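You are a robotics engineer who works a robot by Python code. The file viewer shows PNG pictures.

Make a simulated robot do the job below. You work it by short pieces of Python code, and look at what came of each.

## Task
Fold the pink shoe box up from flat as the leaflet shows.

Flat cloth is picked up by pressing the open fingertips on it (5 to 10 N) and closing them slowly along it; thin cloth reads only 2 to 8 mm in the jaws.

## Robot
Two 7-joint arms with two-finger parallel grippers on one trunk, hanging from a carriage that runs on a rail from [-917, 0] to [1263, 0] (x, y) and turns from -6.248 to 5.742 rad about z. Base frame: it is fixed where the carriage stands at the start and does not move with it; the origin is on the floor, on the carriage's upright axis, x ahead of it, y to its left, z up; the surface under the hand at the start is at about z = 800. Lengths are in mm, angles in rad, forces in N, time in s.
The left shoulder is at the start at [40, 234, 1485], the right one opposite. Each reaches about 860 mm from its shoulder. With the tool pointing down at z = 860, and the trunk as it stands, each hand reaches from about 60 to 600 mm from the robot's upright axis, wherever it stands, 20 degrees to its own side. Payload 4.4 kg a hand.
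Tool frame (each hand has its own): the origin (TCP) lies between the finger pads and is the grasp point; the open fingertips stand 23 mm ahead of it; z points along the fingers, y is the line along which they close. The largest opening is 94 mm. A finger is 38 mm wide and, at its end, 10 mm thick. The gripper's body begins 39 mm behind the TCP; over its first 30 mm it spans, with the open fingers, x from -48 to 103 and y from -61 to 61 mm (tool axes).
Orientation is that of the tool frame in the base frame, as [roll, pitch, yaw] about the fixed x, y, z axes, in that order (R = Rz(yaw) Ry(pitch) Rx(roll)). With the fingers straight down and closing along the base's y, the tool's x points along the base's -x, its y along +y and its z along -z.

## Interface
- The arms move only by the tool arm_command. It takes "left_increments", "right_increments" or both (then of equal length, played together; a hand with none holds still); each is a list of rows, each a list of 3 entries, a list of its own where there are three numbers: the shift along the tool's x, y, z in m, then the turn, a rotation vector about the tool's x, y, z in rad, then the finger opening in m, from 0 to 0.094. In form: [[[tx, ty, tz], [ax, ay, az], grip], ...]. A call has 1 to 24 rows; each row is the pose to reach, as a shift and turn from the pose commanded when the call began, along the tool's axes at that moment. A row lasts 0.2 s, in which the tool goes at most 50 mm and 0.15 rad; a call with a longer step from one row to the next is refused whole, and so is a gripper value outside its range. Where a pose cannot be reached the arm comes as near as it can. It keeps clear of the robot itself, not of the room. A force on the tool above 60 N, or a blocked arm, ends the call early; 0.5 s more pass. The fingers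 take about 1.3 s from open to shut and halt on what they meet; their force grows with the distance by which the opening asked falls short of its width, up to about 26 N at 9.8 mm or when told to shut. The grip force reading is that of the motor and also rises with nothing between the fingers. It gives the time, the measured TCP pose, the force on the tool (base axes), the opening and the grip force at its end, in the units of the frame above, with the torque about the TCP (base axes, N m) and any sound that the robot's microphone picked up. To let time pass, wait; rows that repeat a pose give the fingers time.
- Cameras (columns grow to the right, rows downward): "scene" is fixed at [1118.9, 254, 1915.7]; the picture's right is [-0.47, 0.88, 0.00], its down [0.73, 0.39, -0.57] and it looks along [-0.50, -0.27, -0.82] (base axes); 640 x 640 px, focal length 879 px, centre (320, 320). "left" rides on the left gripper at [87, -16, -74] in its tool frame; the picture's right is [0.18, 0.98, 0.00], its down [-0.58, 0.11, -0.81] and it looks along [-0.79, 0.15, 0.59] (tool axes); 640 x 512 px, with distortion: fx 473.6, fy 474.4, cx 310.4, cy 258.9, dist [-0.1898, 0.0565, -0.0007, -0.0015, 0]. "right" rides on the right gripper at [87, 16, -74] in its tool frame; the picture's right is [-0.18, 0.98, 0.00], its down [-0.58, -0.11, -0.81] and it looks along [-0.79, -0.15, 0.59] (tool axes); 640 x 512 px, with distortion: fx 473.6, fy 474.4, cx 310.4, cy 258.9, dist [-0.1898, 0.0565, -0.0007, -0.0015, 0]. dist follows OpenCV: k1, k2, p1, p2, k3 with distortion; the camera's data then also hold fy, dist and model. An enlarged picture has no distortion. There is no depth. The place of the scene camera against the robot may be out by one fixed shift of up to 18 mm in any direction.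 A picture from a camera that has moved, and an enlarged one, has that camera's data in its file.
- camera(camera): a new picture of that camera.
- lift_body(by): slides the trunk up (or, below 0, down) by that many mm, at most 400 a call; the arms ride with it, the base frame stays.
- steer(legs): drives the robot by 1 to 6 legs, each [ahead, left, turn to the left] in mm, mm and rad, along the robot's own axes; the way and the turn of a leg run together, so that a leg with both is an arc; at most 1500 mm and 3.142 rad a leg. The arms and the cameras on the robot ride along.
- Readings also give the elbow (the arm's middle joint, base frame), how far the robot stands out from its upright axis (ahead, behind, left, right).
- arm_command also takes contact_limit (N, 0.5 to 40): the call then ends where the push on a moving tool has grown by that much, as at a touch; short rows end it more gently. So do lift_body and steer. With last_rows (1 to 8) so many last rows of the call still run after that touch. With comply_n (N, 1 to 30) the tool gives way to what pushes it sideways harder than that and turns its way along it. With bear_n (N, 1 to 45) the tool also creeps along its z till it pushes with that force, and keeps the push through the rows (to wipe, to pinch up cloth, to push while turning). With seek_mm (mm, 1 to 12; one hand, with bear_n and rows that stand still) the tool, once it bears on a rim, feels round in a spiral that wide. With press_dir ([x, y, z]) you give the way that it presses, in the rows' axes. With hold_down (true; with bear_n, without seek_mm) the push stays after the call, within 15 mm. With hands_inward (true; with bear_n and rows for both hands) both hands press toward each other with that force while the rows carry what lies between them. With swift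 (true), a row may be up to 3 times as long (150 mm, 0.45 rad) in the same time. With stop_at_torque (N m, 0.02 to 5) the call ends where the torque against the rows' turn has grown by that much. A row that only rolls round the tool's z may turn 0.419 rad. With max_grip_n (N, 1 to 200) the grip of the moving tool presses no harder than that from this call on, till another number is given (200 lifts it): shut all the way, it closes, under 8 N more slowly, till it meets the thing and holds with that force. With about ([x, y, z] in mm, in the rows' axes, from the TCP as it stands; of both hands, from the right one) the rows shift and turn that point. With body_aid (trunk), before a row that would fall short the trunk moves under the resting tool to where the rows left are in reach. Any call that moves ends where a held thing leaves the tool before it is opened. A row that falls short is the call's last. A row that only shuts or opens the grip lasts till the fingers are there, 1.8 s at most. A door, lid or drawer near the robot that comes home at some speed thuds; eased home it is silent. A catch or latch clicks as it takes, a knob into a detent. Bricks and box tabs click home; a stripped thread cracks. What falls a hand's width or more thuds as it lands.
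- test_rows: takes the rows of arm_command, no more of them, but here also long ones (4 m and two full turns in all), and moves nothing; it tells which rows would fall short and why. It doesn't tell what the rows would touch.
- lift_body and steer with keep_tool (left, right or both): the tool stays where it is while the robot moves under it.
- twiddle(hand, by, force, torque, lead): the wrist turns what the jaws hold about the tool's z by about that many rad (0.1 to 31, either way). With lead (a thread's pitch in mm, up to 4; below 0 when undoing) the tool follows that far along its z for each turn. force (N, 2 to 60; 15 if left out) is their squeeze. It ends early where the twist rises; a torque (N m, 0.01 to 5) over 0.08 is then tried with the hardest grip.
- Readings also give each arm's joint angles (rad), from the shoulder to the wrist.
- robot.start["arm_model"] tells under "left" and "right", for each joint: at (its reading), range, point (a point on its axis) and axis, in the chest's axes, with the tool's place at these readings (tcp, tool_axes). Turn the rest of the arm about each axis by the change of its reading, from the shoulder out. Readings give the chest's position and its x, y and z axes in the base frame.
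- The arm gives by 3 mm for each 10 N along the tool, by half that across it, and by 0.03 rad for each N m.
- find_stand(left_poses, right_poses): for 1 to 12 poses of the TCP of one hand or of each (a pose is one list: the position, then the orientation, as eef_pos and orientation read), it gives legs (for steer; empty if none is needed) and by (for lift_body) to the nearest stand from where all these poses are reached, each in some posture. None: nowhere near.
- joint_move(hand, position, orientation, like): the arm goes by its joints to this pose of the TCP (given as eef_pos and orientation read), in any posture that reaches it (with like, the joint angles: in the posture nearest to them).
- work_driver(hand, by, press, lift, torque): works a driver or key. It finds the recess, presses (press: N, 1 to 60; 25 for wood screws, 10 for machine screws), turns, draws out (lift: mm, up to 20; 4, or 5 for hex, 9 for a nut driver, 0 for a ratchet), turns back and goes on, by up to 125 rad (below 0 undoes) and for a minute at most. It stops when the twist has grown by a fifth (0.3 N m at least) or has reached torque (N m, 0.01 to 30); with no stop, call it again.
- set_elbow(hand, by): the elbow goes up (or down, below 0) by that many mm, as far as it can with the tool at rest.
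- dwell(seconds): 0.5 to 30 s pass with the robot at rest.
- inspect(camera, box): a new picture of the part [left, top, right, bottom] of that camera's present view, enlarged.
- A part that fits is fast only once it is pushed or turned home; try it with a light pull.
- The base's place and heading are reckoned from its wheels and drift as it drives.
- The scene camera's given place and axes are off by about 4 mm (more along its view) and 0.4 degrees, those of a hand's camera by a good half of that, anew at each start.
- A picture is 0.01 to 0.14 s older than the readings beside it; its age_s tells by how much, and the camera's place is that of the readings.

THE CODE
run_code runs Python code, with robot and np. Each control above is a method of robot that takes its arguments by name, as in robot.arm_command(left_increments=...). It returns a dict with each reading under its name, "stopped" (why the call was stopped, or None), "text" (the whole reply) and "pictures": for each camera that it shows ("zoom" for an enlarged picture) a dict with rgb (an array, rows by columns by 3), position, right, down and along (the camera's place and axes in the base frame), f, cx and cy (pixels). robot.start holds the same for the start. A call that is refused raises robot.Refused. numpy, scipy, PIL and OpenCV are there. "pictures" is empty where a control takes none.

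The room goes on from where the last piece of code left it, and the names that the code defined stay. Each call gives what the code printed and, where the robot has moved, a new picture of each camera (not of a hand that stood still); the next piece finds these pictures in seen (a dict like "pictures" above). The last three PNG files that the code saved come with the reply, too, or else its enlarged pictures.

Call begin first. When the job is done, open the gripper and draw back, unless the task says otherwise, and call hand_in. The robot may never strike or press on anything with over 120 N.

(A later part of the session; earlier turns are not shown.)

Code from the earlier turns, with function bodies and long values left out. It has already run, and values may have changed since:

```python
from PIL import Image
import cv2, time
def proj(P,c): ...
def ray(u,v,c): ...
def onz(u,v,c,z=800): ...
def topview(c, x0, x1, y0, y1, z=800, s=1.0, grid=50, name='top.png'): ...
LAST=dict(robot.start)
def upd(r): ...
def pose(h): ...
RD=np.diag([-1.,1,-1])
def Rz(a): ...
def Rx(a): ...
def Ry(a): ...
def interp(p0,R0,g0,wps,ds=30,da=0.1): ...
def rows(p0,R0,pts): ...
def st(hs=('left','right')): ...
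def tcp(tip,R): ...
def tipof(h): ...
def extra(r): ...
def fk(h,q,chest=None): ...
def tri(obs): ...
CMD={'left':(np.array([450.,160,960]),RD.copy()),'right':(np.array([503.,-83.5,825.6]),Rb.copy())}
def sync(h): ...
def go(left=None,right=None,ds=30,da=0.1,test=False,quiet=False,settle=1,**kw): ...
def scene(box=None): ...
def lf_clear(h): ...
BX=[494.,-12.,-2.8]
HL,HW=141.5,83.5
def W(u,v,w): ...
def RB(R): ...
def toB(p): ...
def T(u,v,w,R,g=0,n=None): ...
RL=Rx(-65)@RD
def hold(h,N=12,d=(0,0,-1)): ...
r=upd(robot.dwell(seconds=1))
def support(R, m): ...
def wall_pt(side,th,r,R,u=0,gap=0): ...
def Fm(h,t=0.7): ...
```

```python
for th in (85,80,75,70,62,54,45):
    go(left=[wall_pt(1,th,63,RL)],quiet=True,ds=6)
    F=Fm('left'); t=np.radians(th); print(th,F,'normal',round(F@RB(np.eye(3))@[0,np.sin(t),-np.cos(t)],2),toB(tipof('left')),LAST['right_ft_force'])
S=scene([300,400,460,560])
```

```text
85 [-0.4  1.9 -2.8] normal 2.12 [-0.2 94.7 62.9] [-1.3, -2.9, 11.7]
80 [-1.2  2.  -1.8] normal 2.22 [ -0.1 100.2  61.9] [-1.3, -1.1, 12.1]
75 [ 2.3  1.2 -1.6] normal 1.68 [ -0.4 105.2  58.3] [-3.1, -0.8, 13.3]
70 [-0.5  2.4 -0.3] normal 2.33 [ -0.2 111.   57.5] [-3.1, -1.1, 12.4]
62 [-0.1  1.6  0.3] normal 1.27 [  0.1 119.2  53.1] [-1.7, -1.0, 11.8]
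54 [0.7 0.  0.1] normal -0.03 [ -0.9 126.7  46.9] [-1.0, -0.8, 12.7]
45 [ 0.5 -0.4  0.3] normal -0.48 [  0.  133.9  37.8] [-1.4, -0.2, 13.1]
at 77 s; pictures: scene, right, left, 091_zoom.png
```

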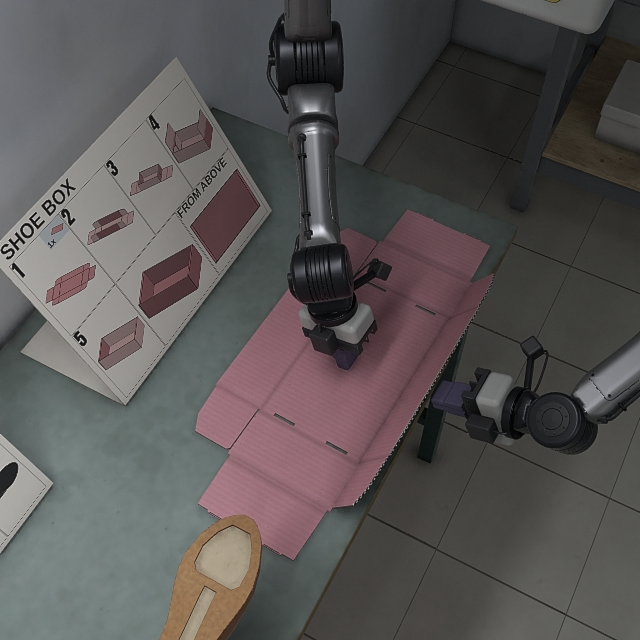

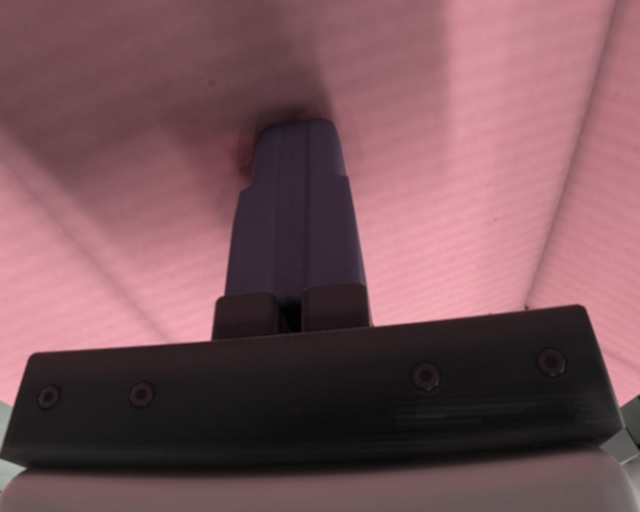

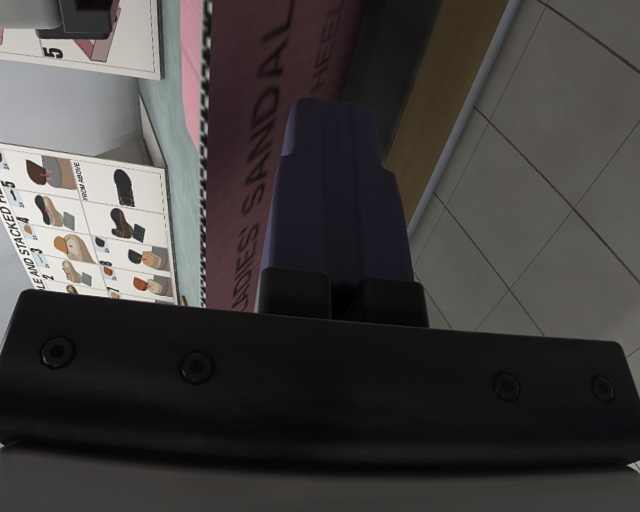

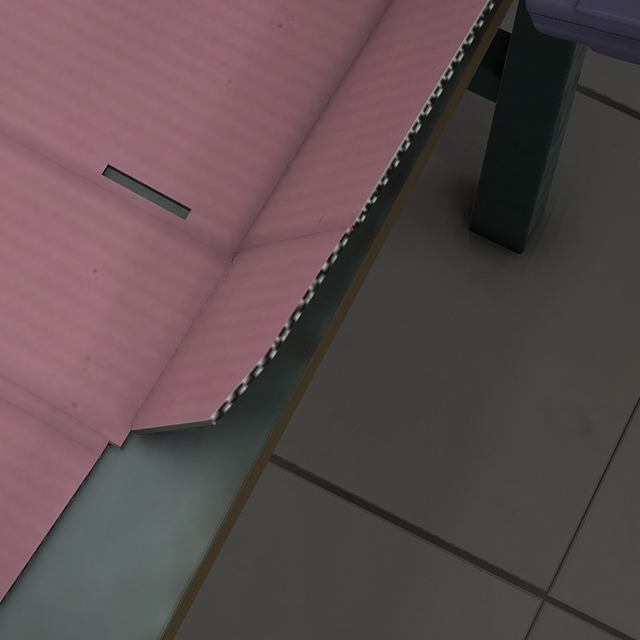

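```python
H=75.
def wall_xf(side,th):
    t=np.radians(th); return np.array([0,side*HW,1.]),np.array([0,side*np.cos(t),np.sin(t)]),np.array([0,-side*np.sin(t),np.cos(t)])
def model(A):
    # A: angles: wp,wm ; flaps f{end}{side}; e{end}, s{end}, i{end}
    P={}; P['base']=np.array([[HL,HW,2],[HL,-HW,2],[-HL,-HW,2],[-HL,HW,2]],float)
    U=np.array([1.,0,0]);V=np.array([0,1.,0]);Z=np.array([0,0,1.])
    for s,sn in((1,'p'),(-1,'m')):
        o,e,n=wall_xf(s,A.get('w'+sn,0)); L=HL-1.5
        P['w'+sn]=np.array([o+L*U,o+L*U+H*e,o-L*U+H*e,o-L*U])
        for k,kn in((1,'F'),(-1,'N')):
            f=np.radians(A.get('f'+kn+sn,0)); d=k*U*np.cos(f)+n*np.sin(f); o2=o+k*L*U
            P['f'+kn+sn]=np.array([o2+a*d+b*e for a,b in((0,2),(73,2),(76,5),(76,57),(52,72),(0,73))])
    for k,kn in((1,'F'),(-1,'N')):
        a=np.radians(A.get('e'+kn,0)); b=a+np.radians(A.get('s'+kn,0)); c=b+np.radians(A.get('i'+kn,0))
        D=lambda x:k*U*np.cos(x)+Z*np.sin(x)
        o=k*HL*U+Z; o1=o+78*D(a); o2=o1+7*D(b); o3=o2+75.5*D(c)
        P['e'+kn]=np.array([o+82.5*V,o1+82.5*V,o1-82.5*V,o-82.5*V]); P['i'+kn]=np.array([o2+79*V,o3+76*V,o3-76*V,o2-79*V])
        for s in(1,-1): P['slot%s%d'%(kn,s)]=np.array([[k*x,s*y,2] for x,y in((134.5,26),(138.5,26),(138.5,60),(134.5,60))],float)
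    return P
def overlay(c,A,name='ov.png',only=None,scale=1):
    im=cv2.resize(c['rgb'],None,fx=scale,fy=scale,interpolation=cv2.INTER_CUBIC).copy(); ov=im.copy()
    for k,pts in model(A).items():
        if only and not k.startswith(only): continue
        w=np.array([W(*p) for p in pts]); w=np.concatenate([np.linspace(a,b,8) for a,b in zip(w,np.roll(w,-1,0))])
        if ((w-c['position'])@c['along']).min()<10: continue
        uv=(proj(w,c)+0.5)*scale-0.5
        cv2.polylines(ov,[np.round(uv*16).astype(np.int32)],True,(0,255,0),1,cv2.LINE_AA,4)
    Image.fromarray(cv2.addWeighted(im,0.45,ov,0.55,0)).save(name)
go(left=[wall_pt(1,t,63,RL) for t in range(50,101,10)],quiet=True,ds=10)
for ths in ([105,110],[116,122]):
    go(left=[wall_pt(1,t,63,RL) for t in ths],quiet=True,ds=6)
    F=Fm('left'); t=np.radians(ths[-1]); print(ths[-1],F,'normal',F@RB(np.eye(3))@[0,np.sin(t),-np.cos(t)],toB(tipof('left')),LAST['right_ft_force'])
S=scene([190,200,530,570]); overlay(S,dict(wp=122),'ov1.png',scale=1.5)
go(left=[wall_pt(1,t,63,RL) for t in (112,102,92,82,72,62)],quiet=True,ds=10)
S=scene([190,200,530,570]); overlay(S,dict(wp=85),'ov2.png',scale=1.5)
```

```text
110 [ 0.1  3.9 -2.1] normal 2.9467740275726446 [-0.2 63.9 61.3] [-1.2, -1.0, 12.6]
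122 [-0.9  3.6  3. ] normal 4.601801849380375 [-0.9 52.  57.1] [-0.9, -1.9, 12.4]
at 86 s; pictures: scene, left, ov1.png, ov2.png
```

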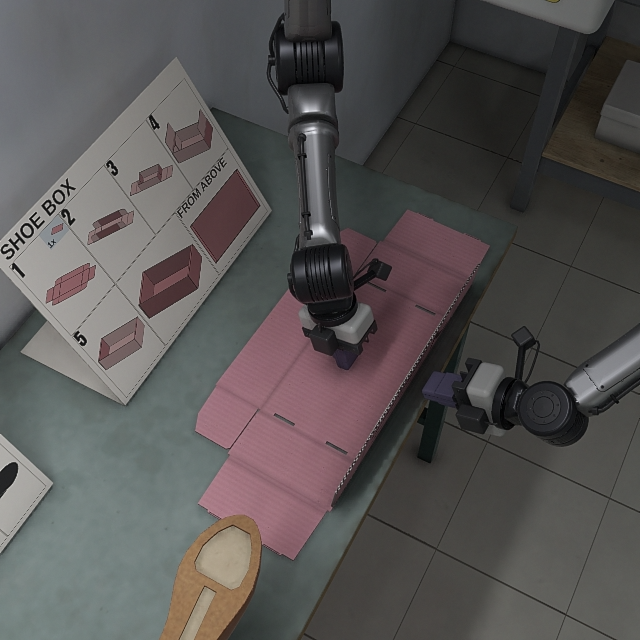

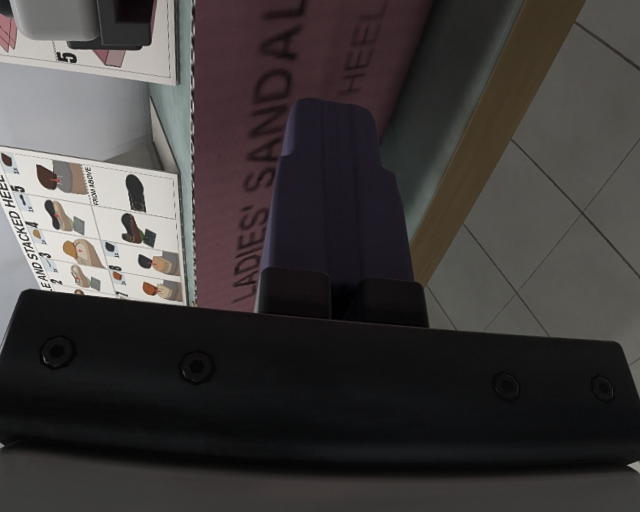

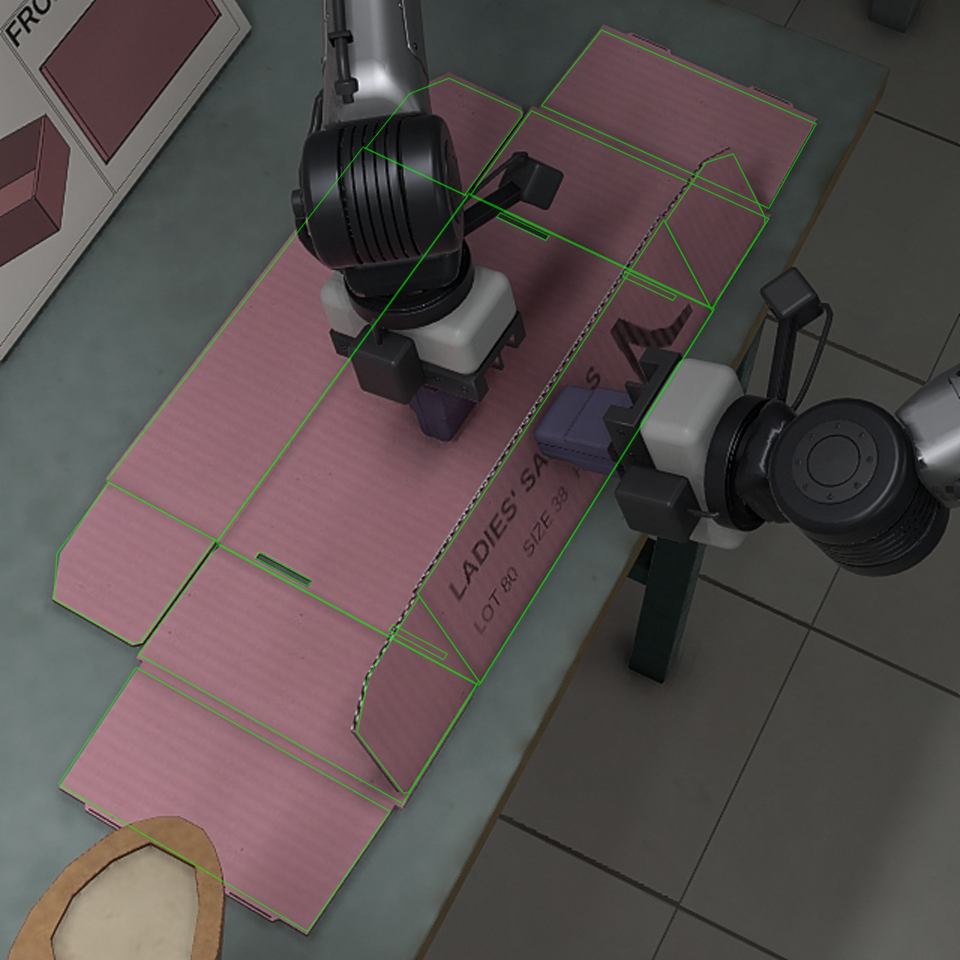

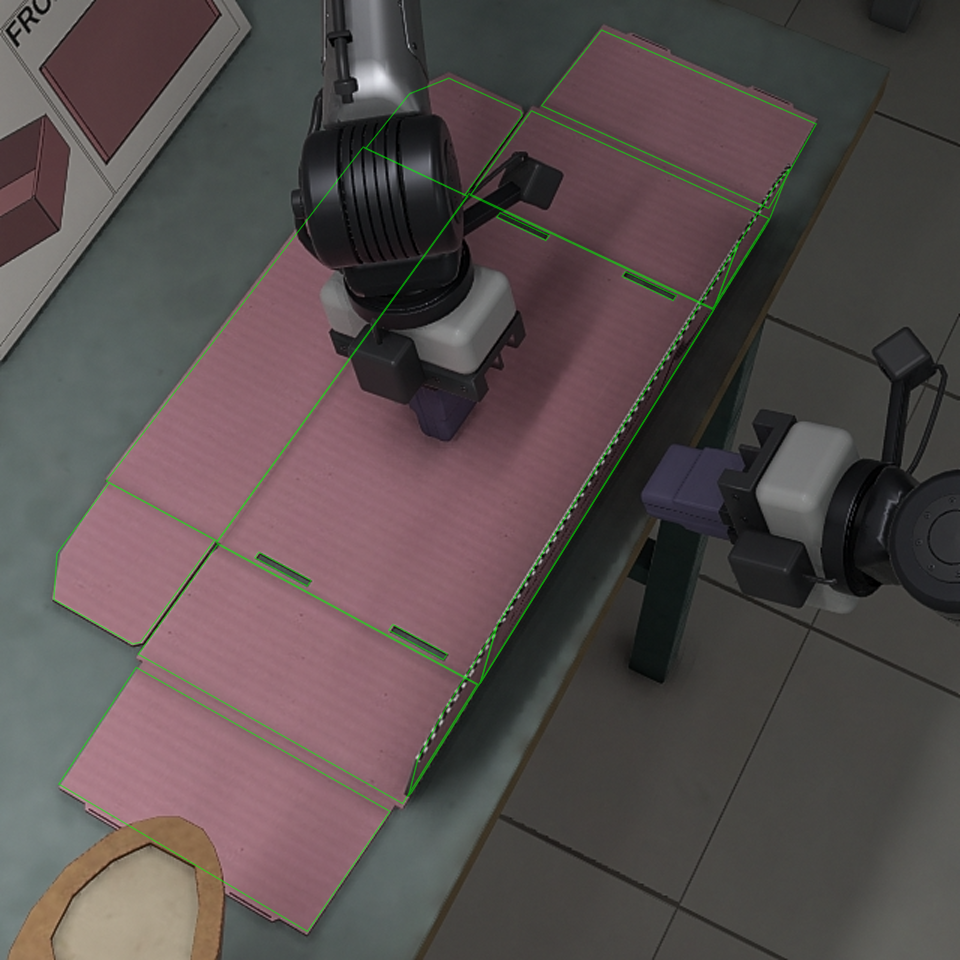

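```python
go(left=[wall_pt(1,t,63,RL) for t in (75,85,95,105,115,121,126)],quiet=True,ds=10,settle=3)
go(left=[wall_pt(1,t,63,RL) for t in (116,106,96,86,76,66)]+[T(0,140,130,RL)],quiet=True,ds=15)
S=scene([190,200,530,570]); overlay(S,dict(wp=89),'ov2.png',scale=1.5)
sync('right')
go(right=[T(0,-10,30,Rx(15)@RD),T(0,-100,70,RD),T(0,-172,40,RD)],quiet=True)
RH=Rx(-10)@RD
go(left=[T(0,60,150,RH),T(0,5,110,RH),T(0,5,9,RH)])
print(lf_clear('right'))
```

```text
L p [497.7  -3.8 832.1] tip [497.5  -7.8 809.5] z [-0.01, -0.18, -0.98] y [0.05, 0.98, -0.18] F [-0.2, -0.3, 0.3] T [0.0, -0.04, -0.05] w 0.4 15.2 elb [385.9, 300.8, 1121.0] q [0.4, 0.26, -1.4, 1.4, 0.54, -1.09, 1.15]
   err [ 3.3 -0.8  0.4] [-0.002, 0.0, -0.004]
[138, 124, 160]
at 98 s; pictures: scene, right, left, ov2.png
```

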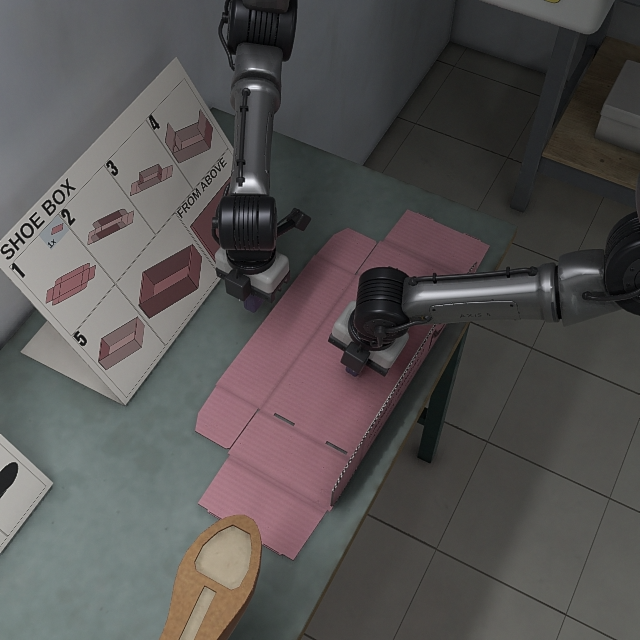

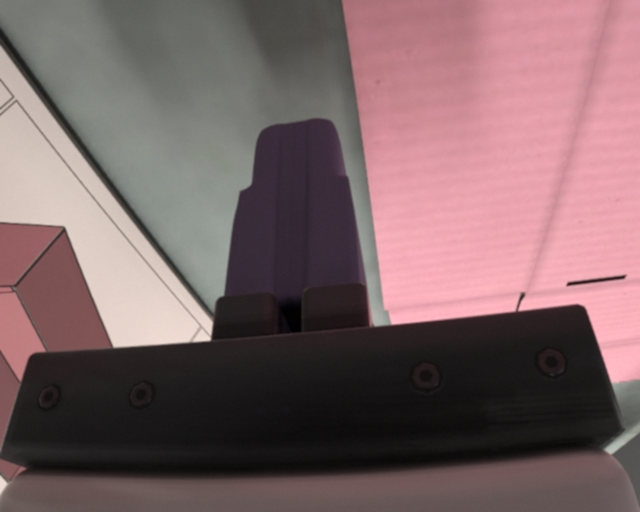

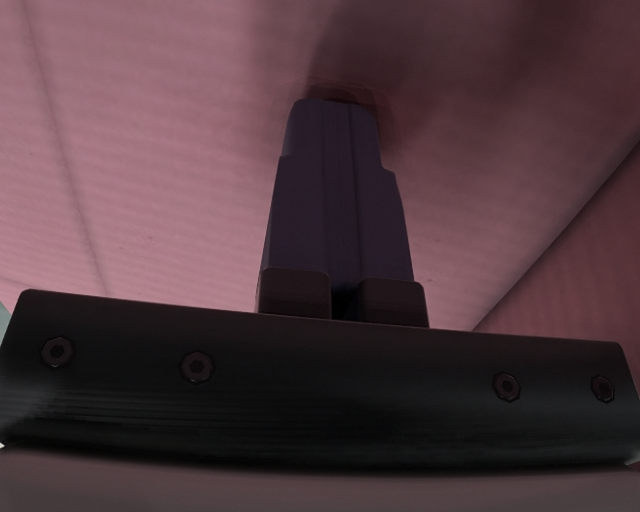

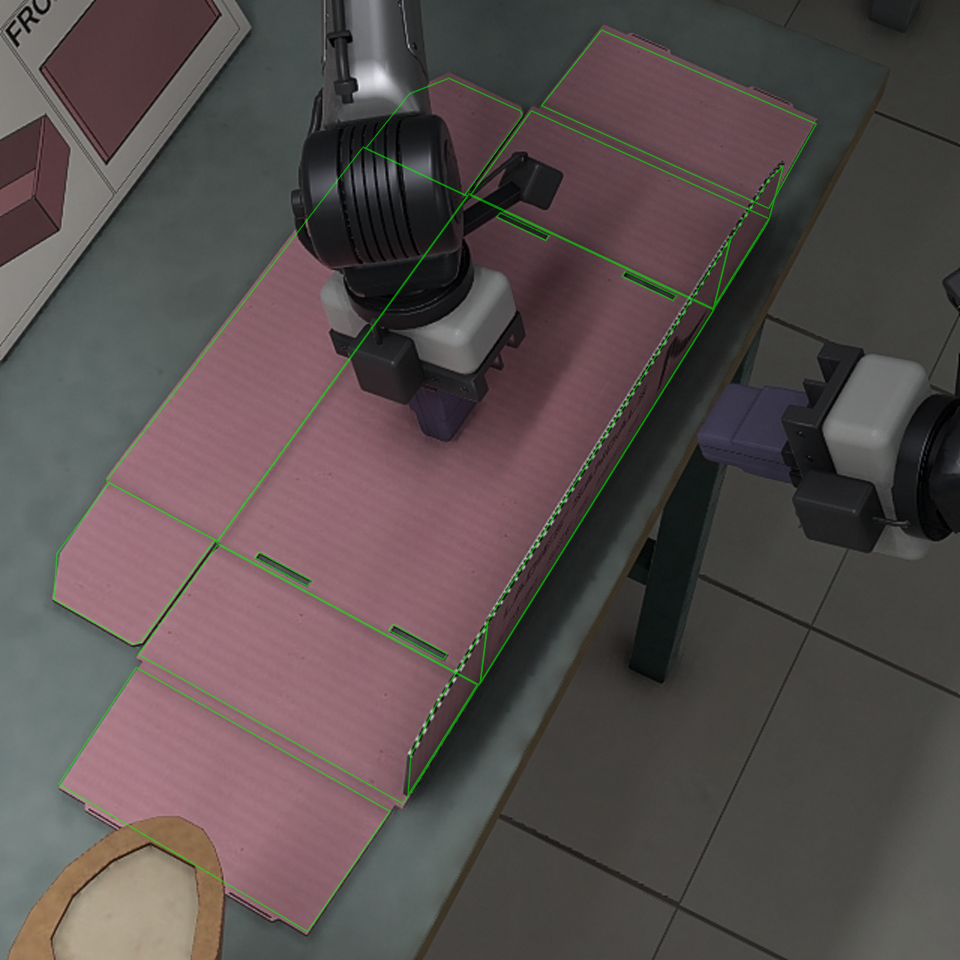

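```python
hold('left',15)
go(right=T(0,-174,6,RD),ds=12,quiet=True)
go(right=T(0,-174,-4,RD),ds=1.2,contact_limit=2,settle=0)
p=toB(CMD['right'][0]); z0=p[2]-23; print(z0)
go(right=T(0,-174,z0+0.3,RD),quiet=True)
go(right=T(0,-160,z0+0.3,RD),ds=1.2,contact_limit=4,settle=0)
print(toB(tipof('right')),Fm('right'))
robot.inspect(camera='right',box=[230,40,430,200])
```

```text
L p [496.4  -3.1 826.4] tip [496.2  -7.1 803.7] z [-0.01, -0.17, -0.98] y [0.05, 0.98, -0.17] F [-3.2, 3.7, 17.7] T [0.11, 0.04, 0.01] w 0.4 15.1 elb [385.1, 299.8, 1120.2] q [0.39, 0.25, -1.4, 1.37, 0.54, -1.07, 1.14]
   err [ 2.  -0.1  0. ] [-0.0, -0.001, -0.003]
  >> stopped in row 3 (right hand): the force on the tool changed by as much as was asked; the commanded pose now lies on the row's line, as far along as the tool got ["stopped in row 3 (right hand): the force on the tool changed by as much as was asked; the commanded pose now lies on the row's line, as far along as the tool got"]
R p [ 486.1 -184.3  823.6] tip [ 486.  -184.3  800.6] z [-0.01, -0.0, -1.0] y [0.05, 1.0, -0.0] F [-1.2, -0.9, 0.1] T [-0.04, 0.01, 0.01] w 0.0 20.2 elb [208.7, -318.1, 1097.0] q [-0.16, 0.26, -0.46, 1.58, 0.17, -1.33, 0.51]
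   err [0.6 1.5 0. ] [-0.001, 0.005, 0.002]
0.5555555555555394
  >> stopped in row 9 (right hand): the force on the tool changed by as much as was asked; the commanded pose now lies on the row's line, as far along as the tool got ["stopped in row 9 (right hand): the force on the tool changed by as much as was asked; the commanded pose now lies on the row's line, as far along as the tool got"]
R p [ 487.4 -178.9  824.4] tip [ 487.3 -179.   801.4] z [-0.01, -0.0, -1.0] y [0.05, 1.0, -0.0] F [-0.3, -1.8, -0.4] T [-0.04, 0.03, 0.04] w 0.0 19.8 elb [210.0, -314.4, 1094.3] q [-0.15, 0.25, -0.46, 1.58, 0.16, -1.34, 0.52]
   err [ 1.6 -0.1  0.5] [-0.002, 0.005, 0.002]
[   1.4 -167.1    1.4] [-0.9 -1.2 -0.3]
at 105 s; pictures: scene, right, left, 114_zoom.png
```

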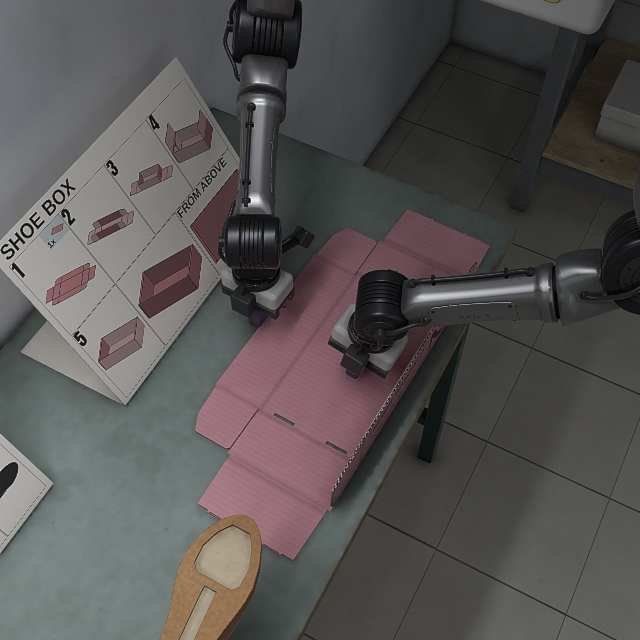

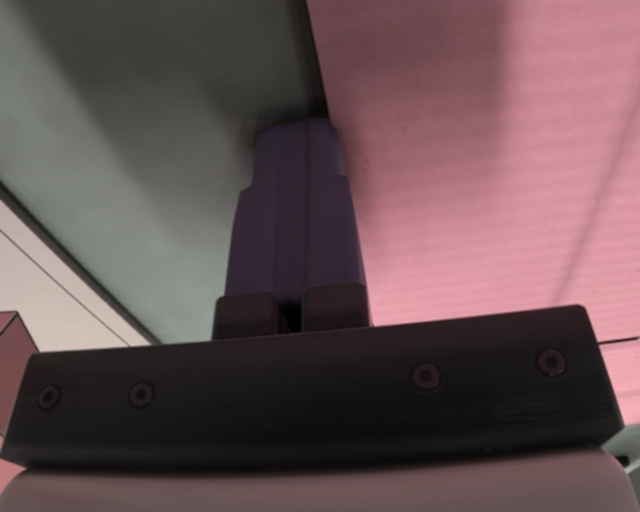

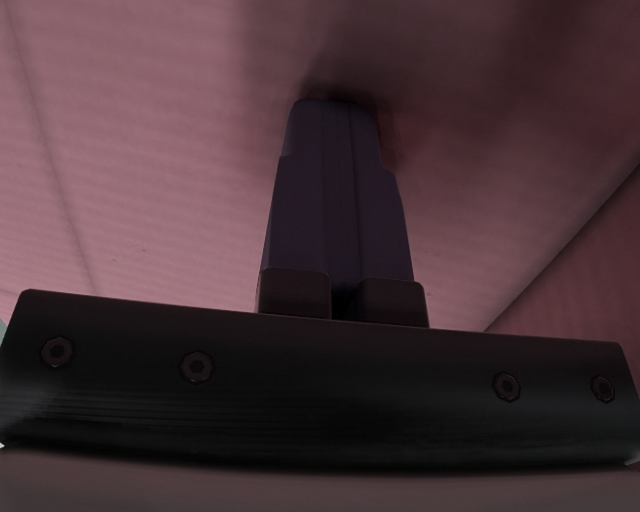

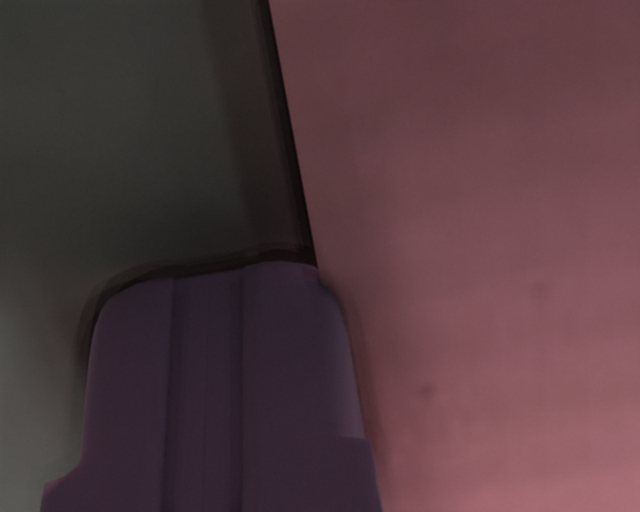

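```python
go(right=T(0,-167.5,0.0,RD),quiet=True)
pd=(CMD['right'][1].T@RB(np.eye(3))@np.array([0,1.,0])).tolist()
go(right=(None,None,None,3),bear_n=6,press_dir=pd)
b=toB(CMD['right'][0])-[0,0,23]; print(b)
go(right=[T(b[0],b[1]+76*(1-np.cos(t))+0.5,b[2]+76*np.sin(t),RD) for t in np.radians(np.arange(1.5,18.1,1.5))],bear_n=6,press_dir=pd)
print(toB(tipof('right')))
robot.inspect(camera='right',box=[230,40,430,200])
```

```text
R p [ 486.4 -179.7  823.1] tip [ 486.3 -179.8  800.1] z [-0.01, -0.01, -1.0] y [0.05, 1.0, -0.01] F [-1.2, -5.2, 0.6] T [-0.11, 0.04, -0.02] w 0.0 19.9 elb [209.6, -315.6, 1092.5] q [-0.15, 0.25, -0.47, 1.57, 0.15, -1.34, 0.52]
   err [ 0.6 -0.   0.1] [-0.005, 0.005, 0.001]
[   0.  -167.9   -0. ]
R p [ 486.4 -175.1  846.4] tip [ 486.3 -175.2  823.4] z [-0.0, -0.01, -1.0] y [0.04, 1.0, -0.01] F [0.1, -5.7, -1.5] T [-0.14, -0.04, 0.12] w 0.0 20.1 elb [203.8, -313.4, 1096.7] q [-0.17, 0.26, -0.46, 1.66, 0.15, -1.4, 0.53]
   err [ 0.4 -0.  -0.1] [-0.006, 0.003, 0.004]
[   0.3 -163.4   23.4]
at 109 s; pictures: scene, right, 119_zoom.png
```

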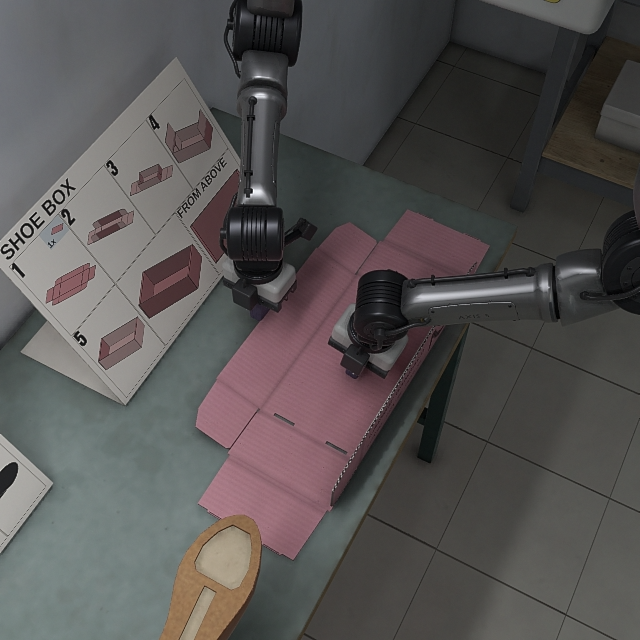

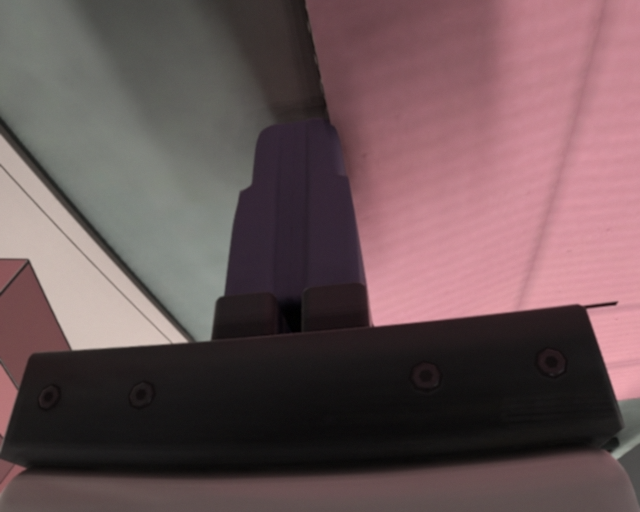

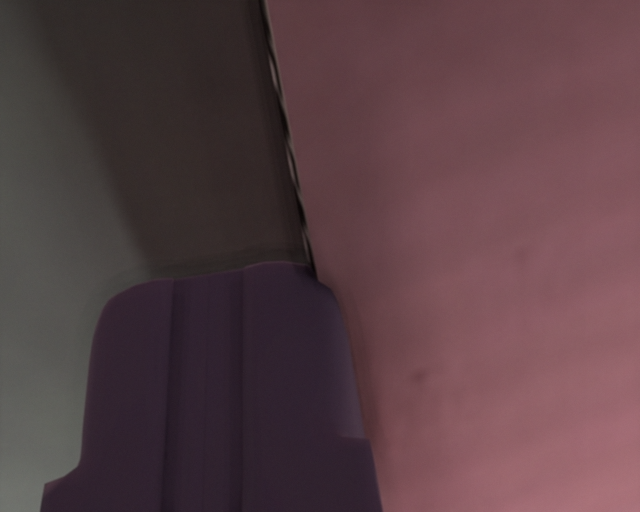

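```python
go(right=[T(b[0],b[1]+76*(1-np.cos(t))+0.5,b[2]+76*np.sin(t)-np.degrees(t)/20,RD) for t in np.radians(np.arange(20,44.1,2))],bear_n=6,press_dir=pd)
print(toB(tipof('right')))
go(right=[T(b[0],b[1]+76*(1-np.cos(np.radians(t))),z,RD) for t,z in ((48,52),(52,54),(57,55),(62,56),(67,57),(72,58))])
print(toB(tipof('right')),LAST['left_ft_force'])
RR=Rx(45)@RD
go(right=[wall_pt(-1,72,63,Rx(a)@RD) for a in (10,20,30,45)]+[wall_pt(-1,t,63,RR) for t in (90,110,126)],test=True)
```

```text
R p [ 486.6 -159.5  874. ] tip [ 486.5 -159.6  851. ] z [-0.0, -0.0, -1.0] y [0.05, 1.0, -0.0] F [-0.8, -0.1, 0.7] T [0.01, -0.01, 0.0] w 0.0 19.9 elb [202.6, -311.8, 1091.8] q [-0.17, 0.24, -0.47, 1.75, 0.14, -1.49, 0.55]
   err [-0.2  0.   0.4] [-0.002, 0.004, 0.0]
[  -0.3 -147.7   51. ]
R p [ 490.5 -127.2  879.5] tip [ 490.4 -127.3  856.5] z [-0.0, -0.0, -1.0] y [0.05, 1.0, -0.0] F [-0.2, 0.0, 0.6] T [0.01, 0.01, 0.0] w 0.0 20.4 elb [210.3, -289.9, 1090.1] q [-0.15, 0.19, -0.51, 1.74, 0.09, -1.52, 0.58]
   err [ 2.1  0.  -1.5] [-0.002, 0.004, 0.0]
[   2.  -115.3   56.5] [-0.6, 2.6, 14.5]
every row is in reach
at 114 s; pictures: scene, right
```

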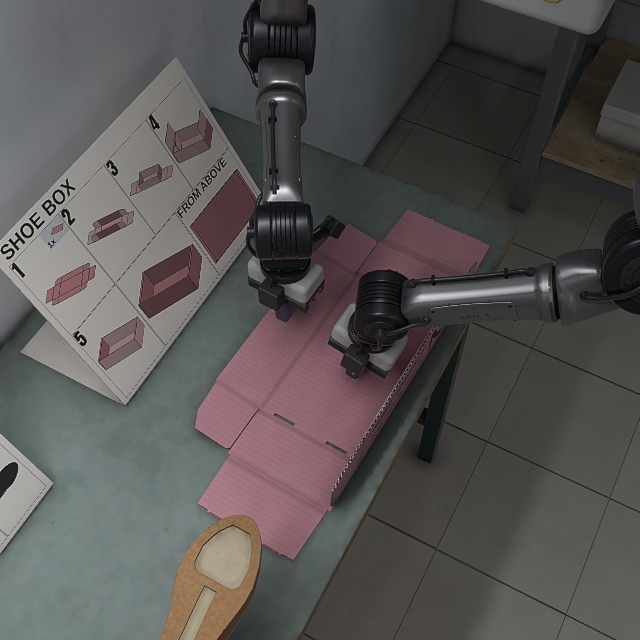

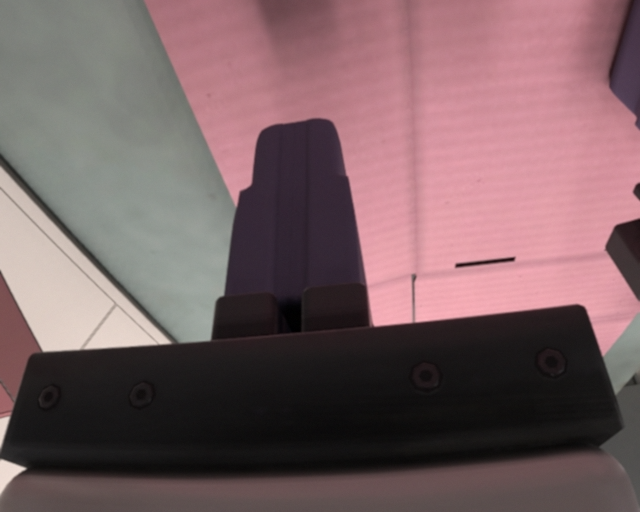

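```python
go(right=T(0,-178,45,RD),quiet=True)
S=scene([170,330,310,470]); overlay(S,dict(wp=89,wm=0),'ov1.png',only=('wm','fFm')); overlay(S,dict(wp=89,wm=5),'ov2.png',only=('wm','fFm'))
```

```text
at 115 s; pictures: scene, right, ov1.png, ov2.png
```

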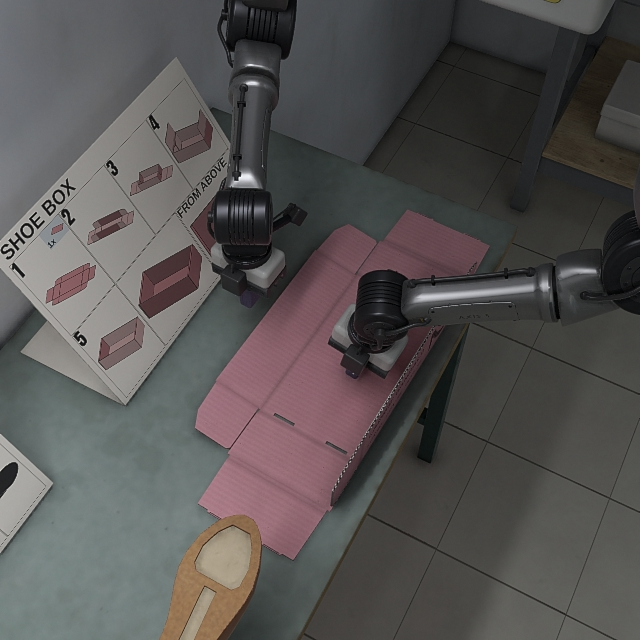

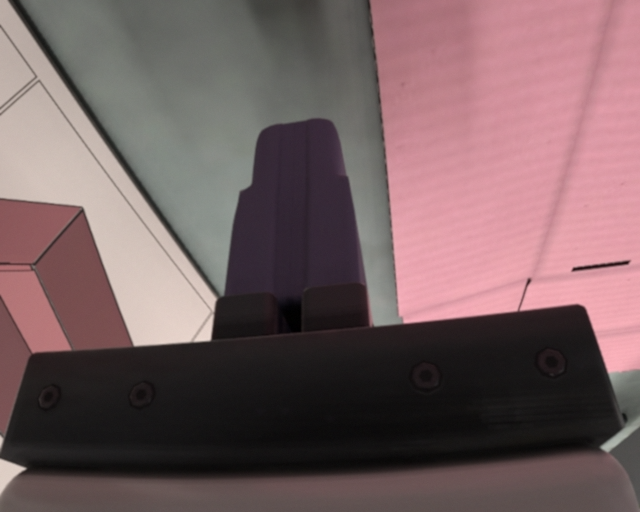

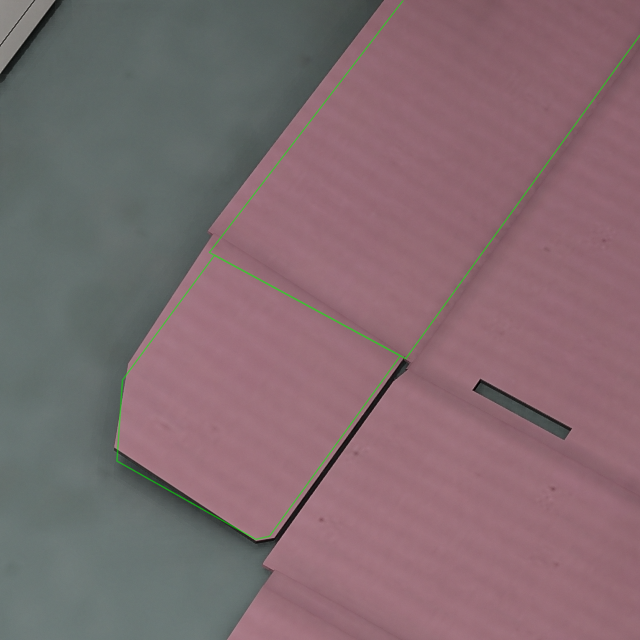

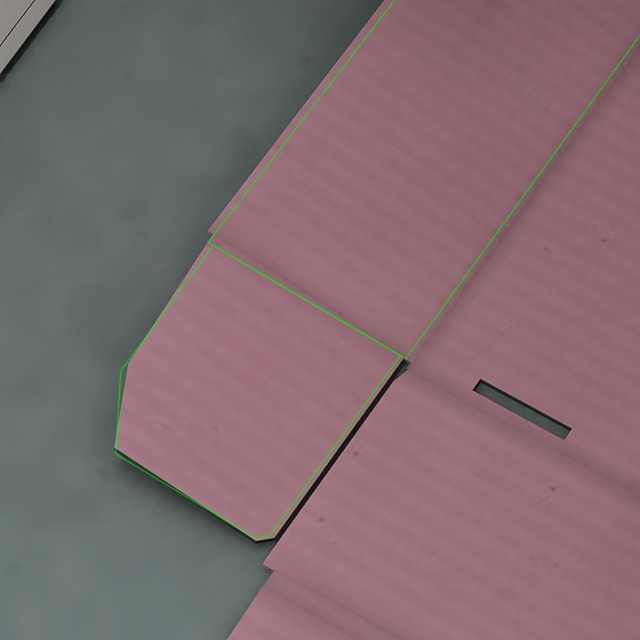

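```python
def edge_pt(side,th,tilt,u=0,s=7,rr=75.5,off=0):
    R=Rx(-side*tilt)@RD; t=np.radians(th)
    E=np.array([u,side*(HW+rr*np.cos(t)+off),rr*np.sin(t)])
    yin=R[:,1]*(-side)
    return T(*(E+s*R[:,2]-9.5*yin),R)
go(right=[edge_pt(-1,8,10,off=10,s=8)],ds=10,quiet=True); print(toB(tipof('right')))
go(right=[edge_pt(-1,8,10,off=-5,s=8)],ds=1.2,contact_limit=3,settle=0); 
d=toB(CMD['right'][0])-toB(edge_pt(-1,8,10,s=8)[0]); print(d)
pd=(CMD['right'][1].T@RB(np.eye(3))@np.array([0,1.,0])).tolist()
go(right=[edge_pt(-1,t,10+(t-8)*0.5,off=-d[1]-0.5,s=8) for t in np.arange(8,32.1,2)],bear_n=5,press_dir=pd)
print(toB(CMD['right'][0])-toB(edge_pt(-1,32,22,s=8)[0]),lf_clear('right'))
```

```text
[  -0.5 -176.2    3.1]
  >> stopped in row 2 (right hand): the force on the tool changed by as much as was asked; the commanded pose now lies on the row's line, as far along as the tool got ["stopped in row 2 (right hand): the force on the tool changed by as much as was asked; the commanded pose now lies on the row's line, as far along as the tool got"]
R p [ 485.1 -192.4  825.7] tip [ 485.3 -188.4  803.1] z [0.01, 0.17, -0.98] y [0.05, 0.98, 0.17] F [-0.2, 0.2, 0.6] T [-0.01, 0.0, 0.0] w 0.0 20.2 elb [197.4, -331.5, 1096.2] q [-0.19, 0.3, -0.39, 1.59, 0.37, -1.23, 0.39]
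   err [-0.1 -0.4  2.1] [0.001, 0.001, 0.001]
[  0. -10.   0.]
R p [ 486.8 -178.4  849.1] tip [ 487.  -170.1  827.7] z [0.01, 0.36, -0.93] y [0.04, 0.93, 0.36] F [-1.1, -4.2, -1.7] T [-0.07, 0.05, -0.08] w 0.0 20.3 elb [189.9, -338.8, 1105.0] q [-0.21, 0.32, -0.34, 1.66, 0.59, -1.22, 0.3]
   err [ 0.9 -0.  -1.3] [-0.014, 0.007, 0.006]
[-0.  -4.6  0. ] [138, 105, 124]
at 120 s; pictures: scene, right
```

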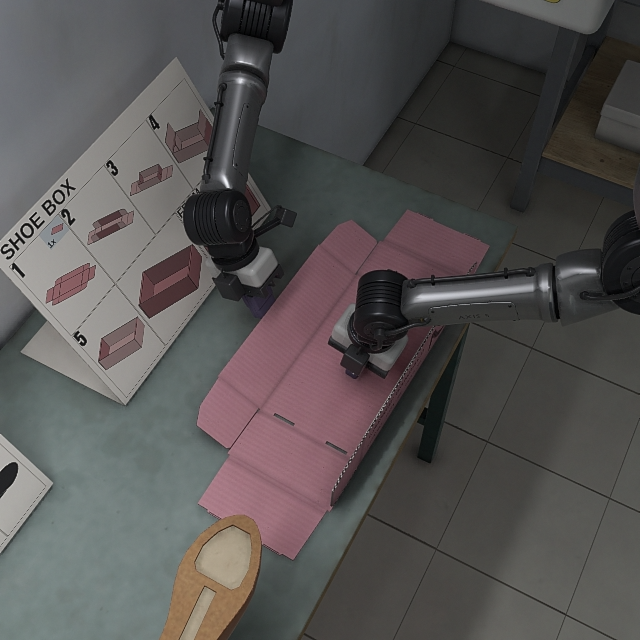

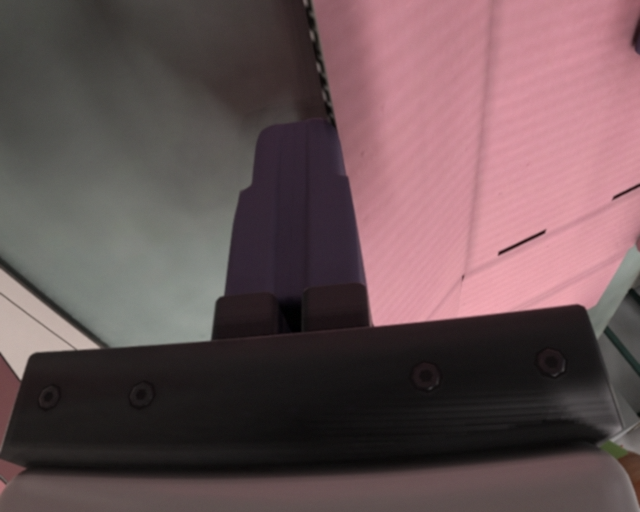

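```python
def corner_pt(side,th,r,tilt,u=0):
    R=Rx(-side*tilt)@RD; t=np.radians(th)
    E=np.array([u,side*(HW+r*np.cos(t)),1+r*np.sin(t)]); return T(*(E-9*R[:,1]*(-side)),R)
for seg in ([(30,71.5,25),(35,71,28),(40,70,31),(45,69,34)],[(50,68,36),(55,67,38),(60,66,40),(66,65,42)],[(72,64,45),(78,64,48),(84,64,50),(90,64,52)]):
    go(right=[corner_pt(-1,*s) for s in seg],ds=4,quiet=True)
    print(seg[-1],Fm('right'),toB(tipof('right')),LAST['left_ft_force'],lf_clear('right'))
S=scene([170,200,510,570]); overlay(S,dict(wp=89,wm=90),'ov1.png',scale=1.5)
```

```text
(45, 69, 34) [-1.8 -7.4  1.3] [  -1.3 -142.6   46.6] [-2.1, 4.7, 15.0] [140, 98, 115]
(66, 65, 42) [-0.2 -5.6  1.3] [   0.3 -116.8   54.5] [-1.2, 4.8, 14.7] [143, 102, 115]
(90, 64, 52) [ 0.7 -3.6  2.1] [  0.2 -88.9  59.5] [-2.1, 3.1, 14.4] [149, 108, 111]
at 129 s; pictures: scene, right, ov1.png
```

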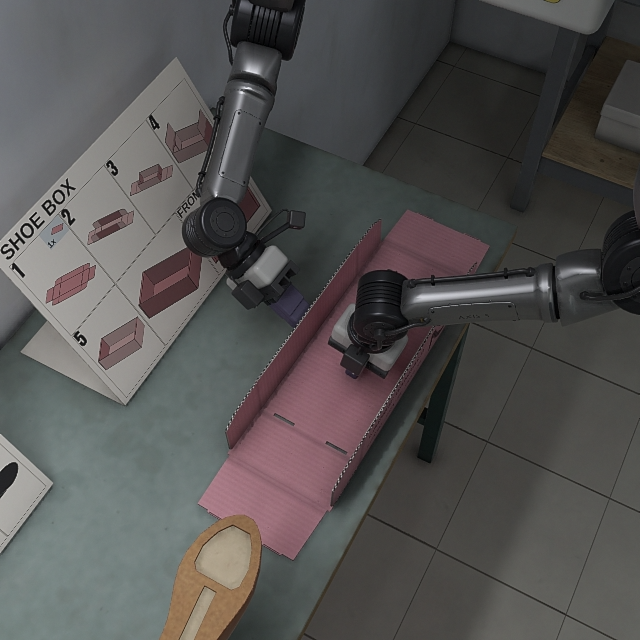

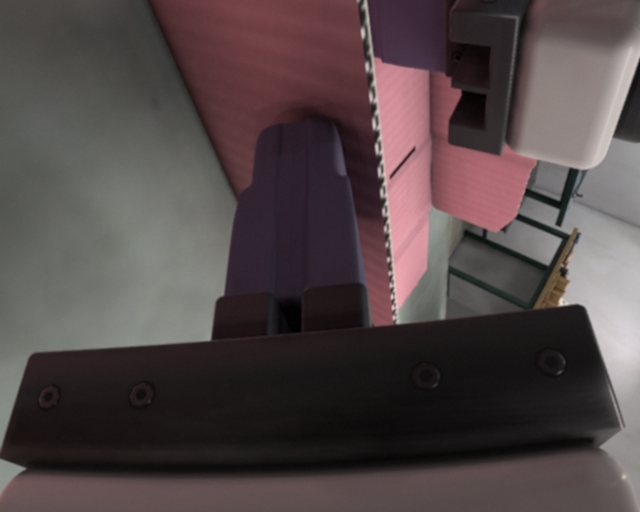

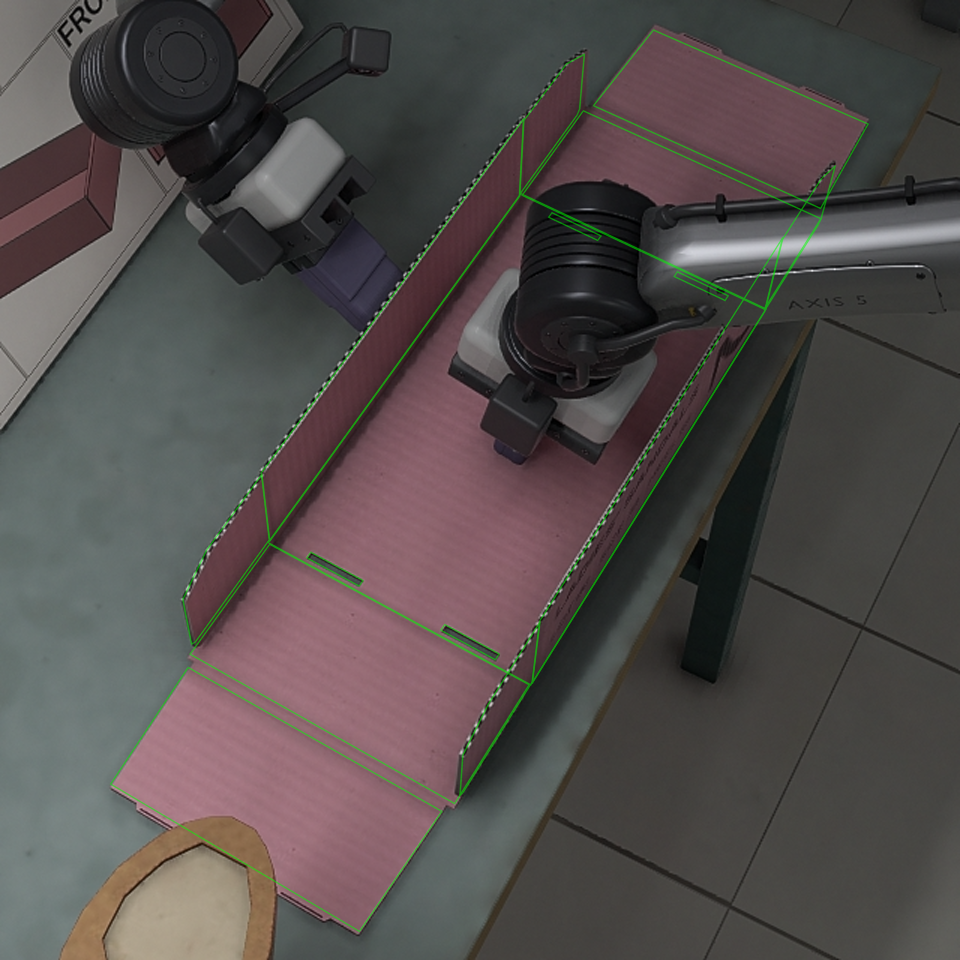

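```python
RR=Rx(60)@RD
for seg in ([96,102,108,114],[118,122,126]):
    go(right=[wall_pt(-1,t,61,RR) for t in seg],ds=5,quiet=True)
    print(seg[-1],Fm('right'),toB(tipof('right')),LAST['left_ft_force'],lf_clear('right'))
go(right=[wall_pt(-1,t,61,RR) for t in (116,106,96,86,76)],quiet=True,ds=10)
S=scene([170,200,510,570]); overlay(S,dict(wp=89,wm=89),'ov1.png',scale=1.5)
```

```text
114 [ 0.4 -4.8 -1. ] [ -0.9 -60.7  57.2] [-2.4, 4.4, 13.8] [154, 111, 111]
126 [-1.8 -4.8  2.5] [ -1.4 -49.1  51.4] [-0.9, 2.6, 14.1] [157, 117, 117]
at 136 s; pictures: scene, right, ov1.png
```

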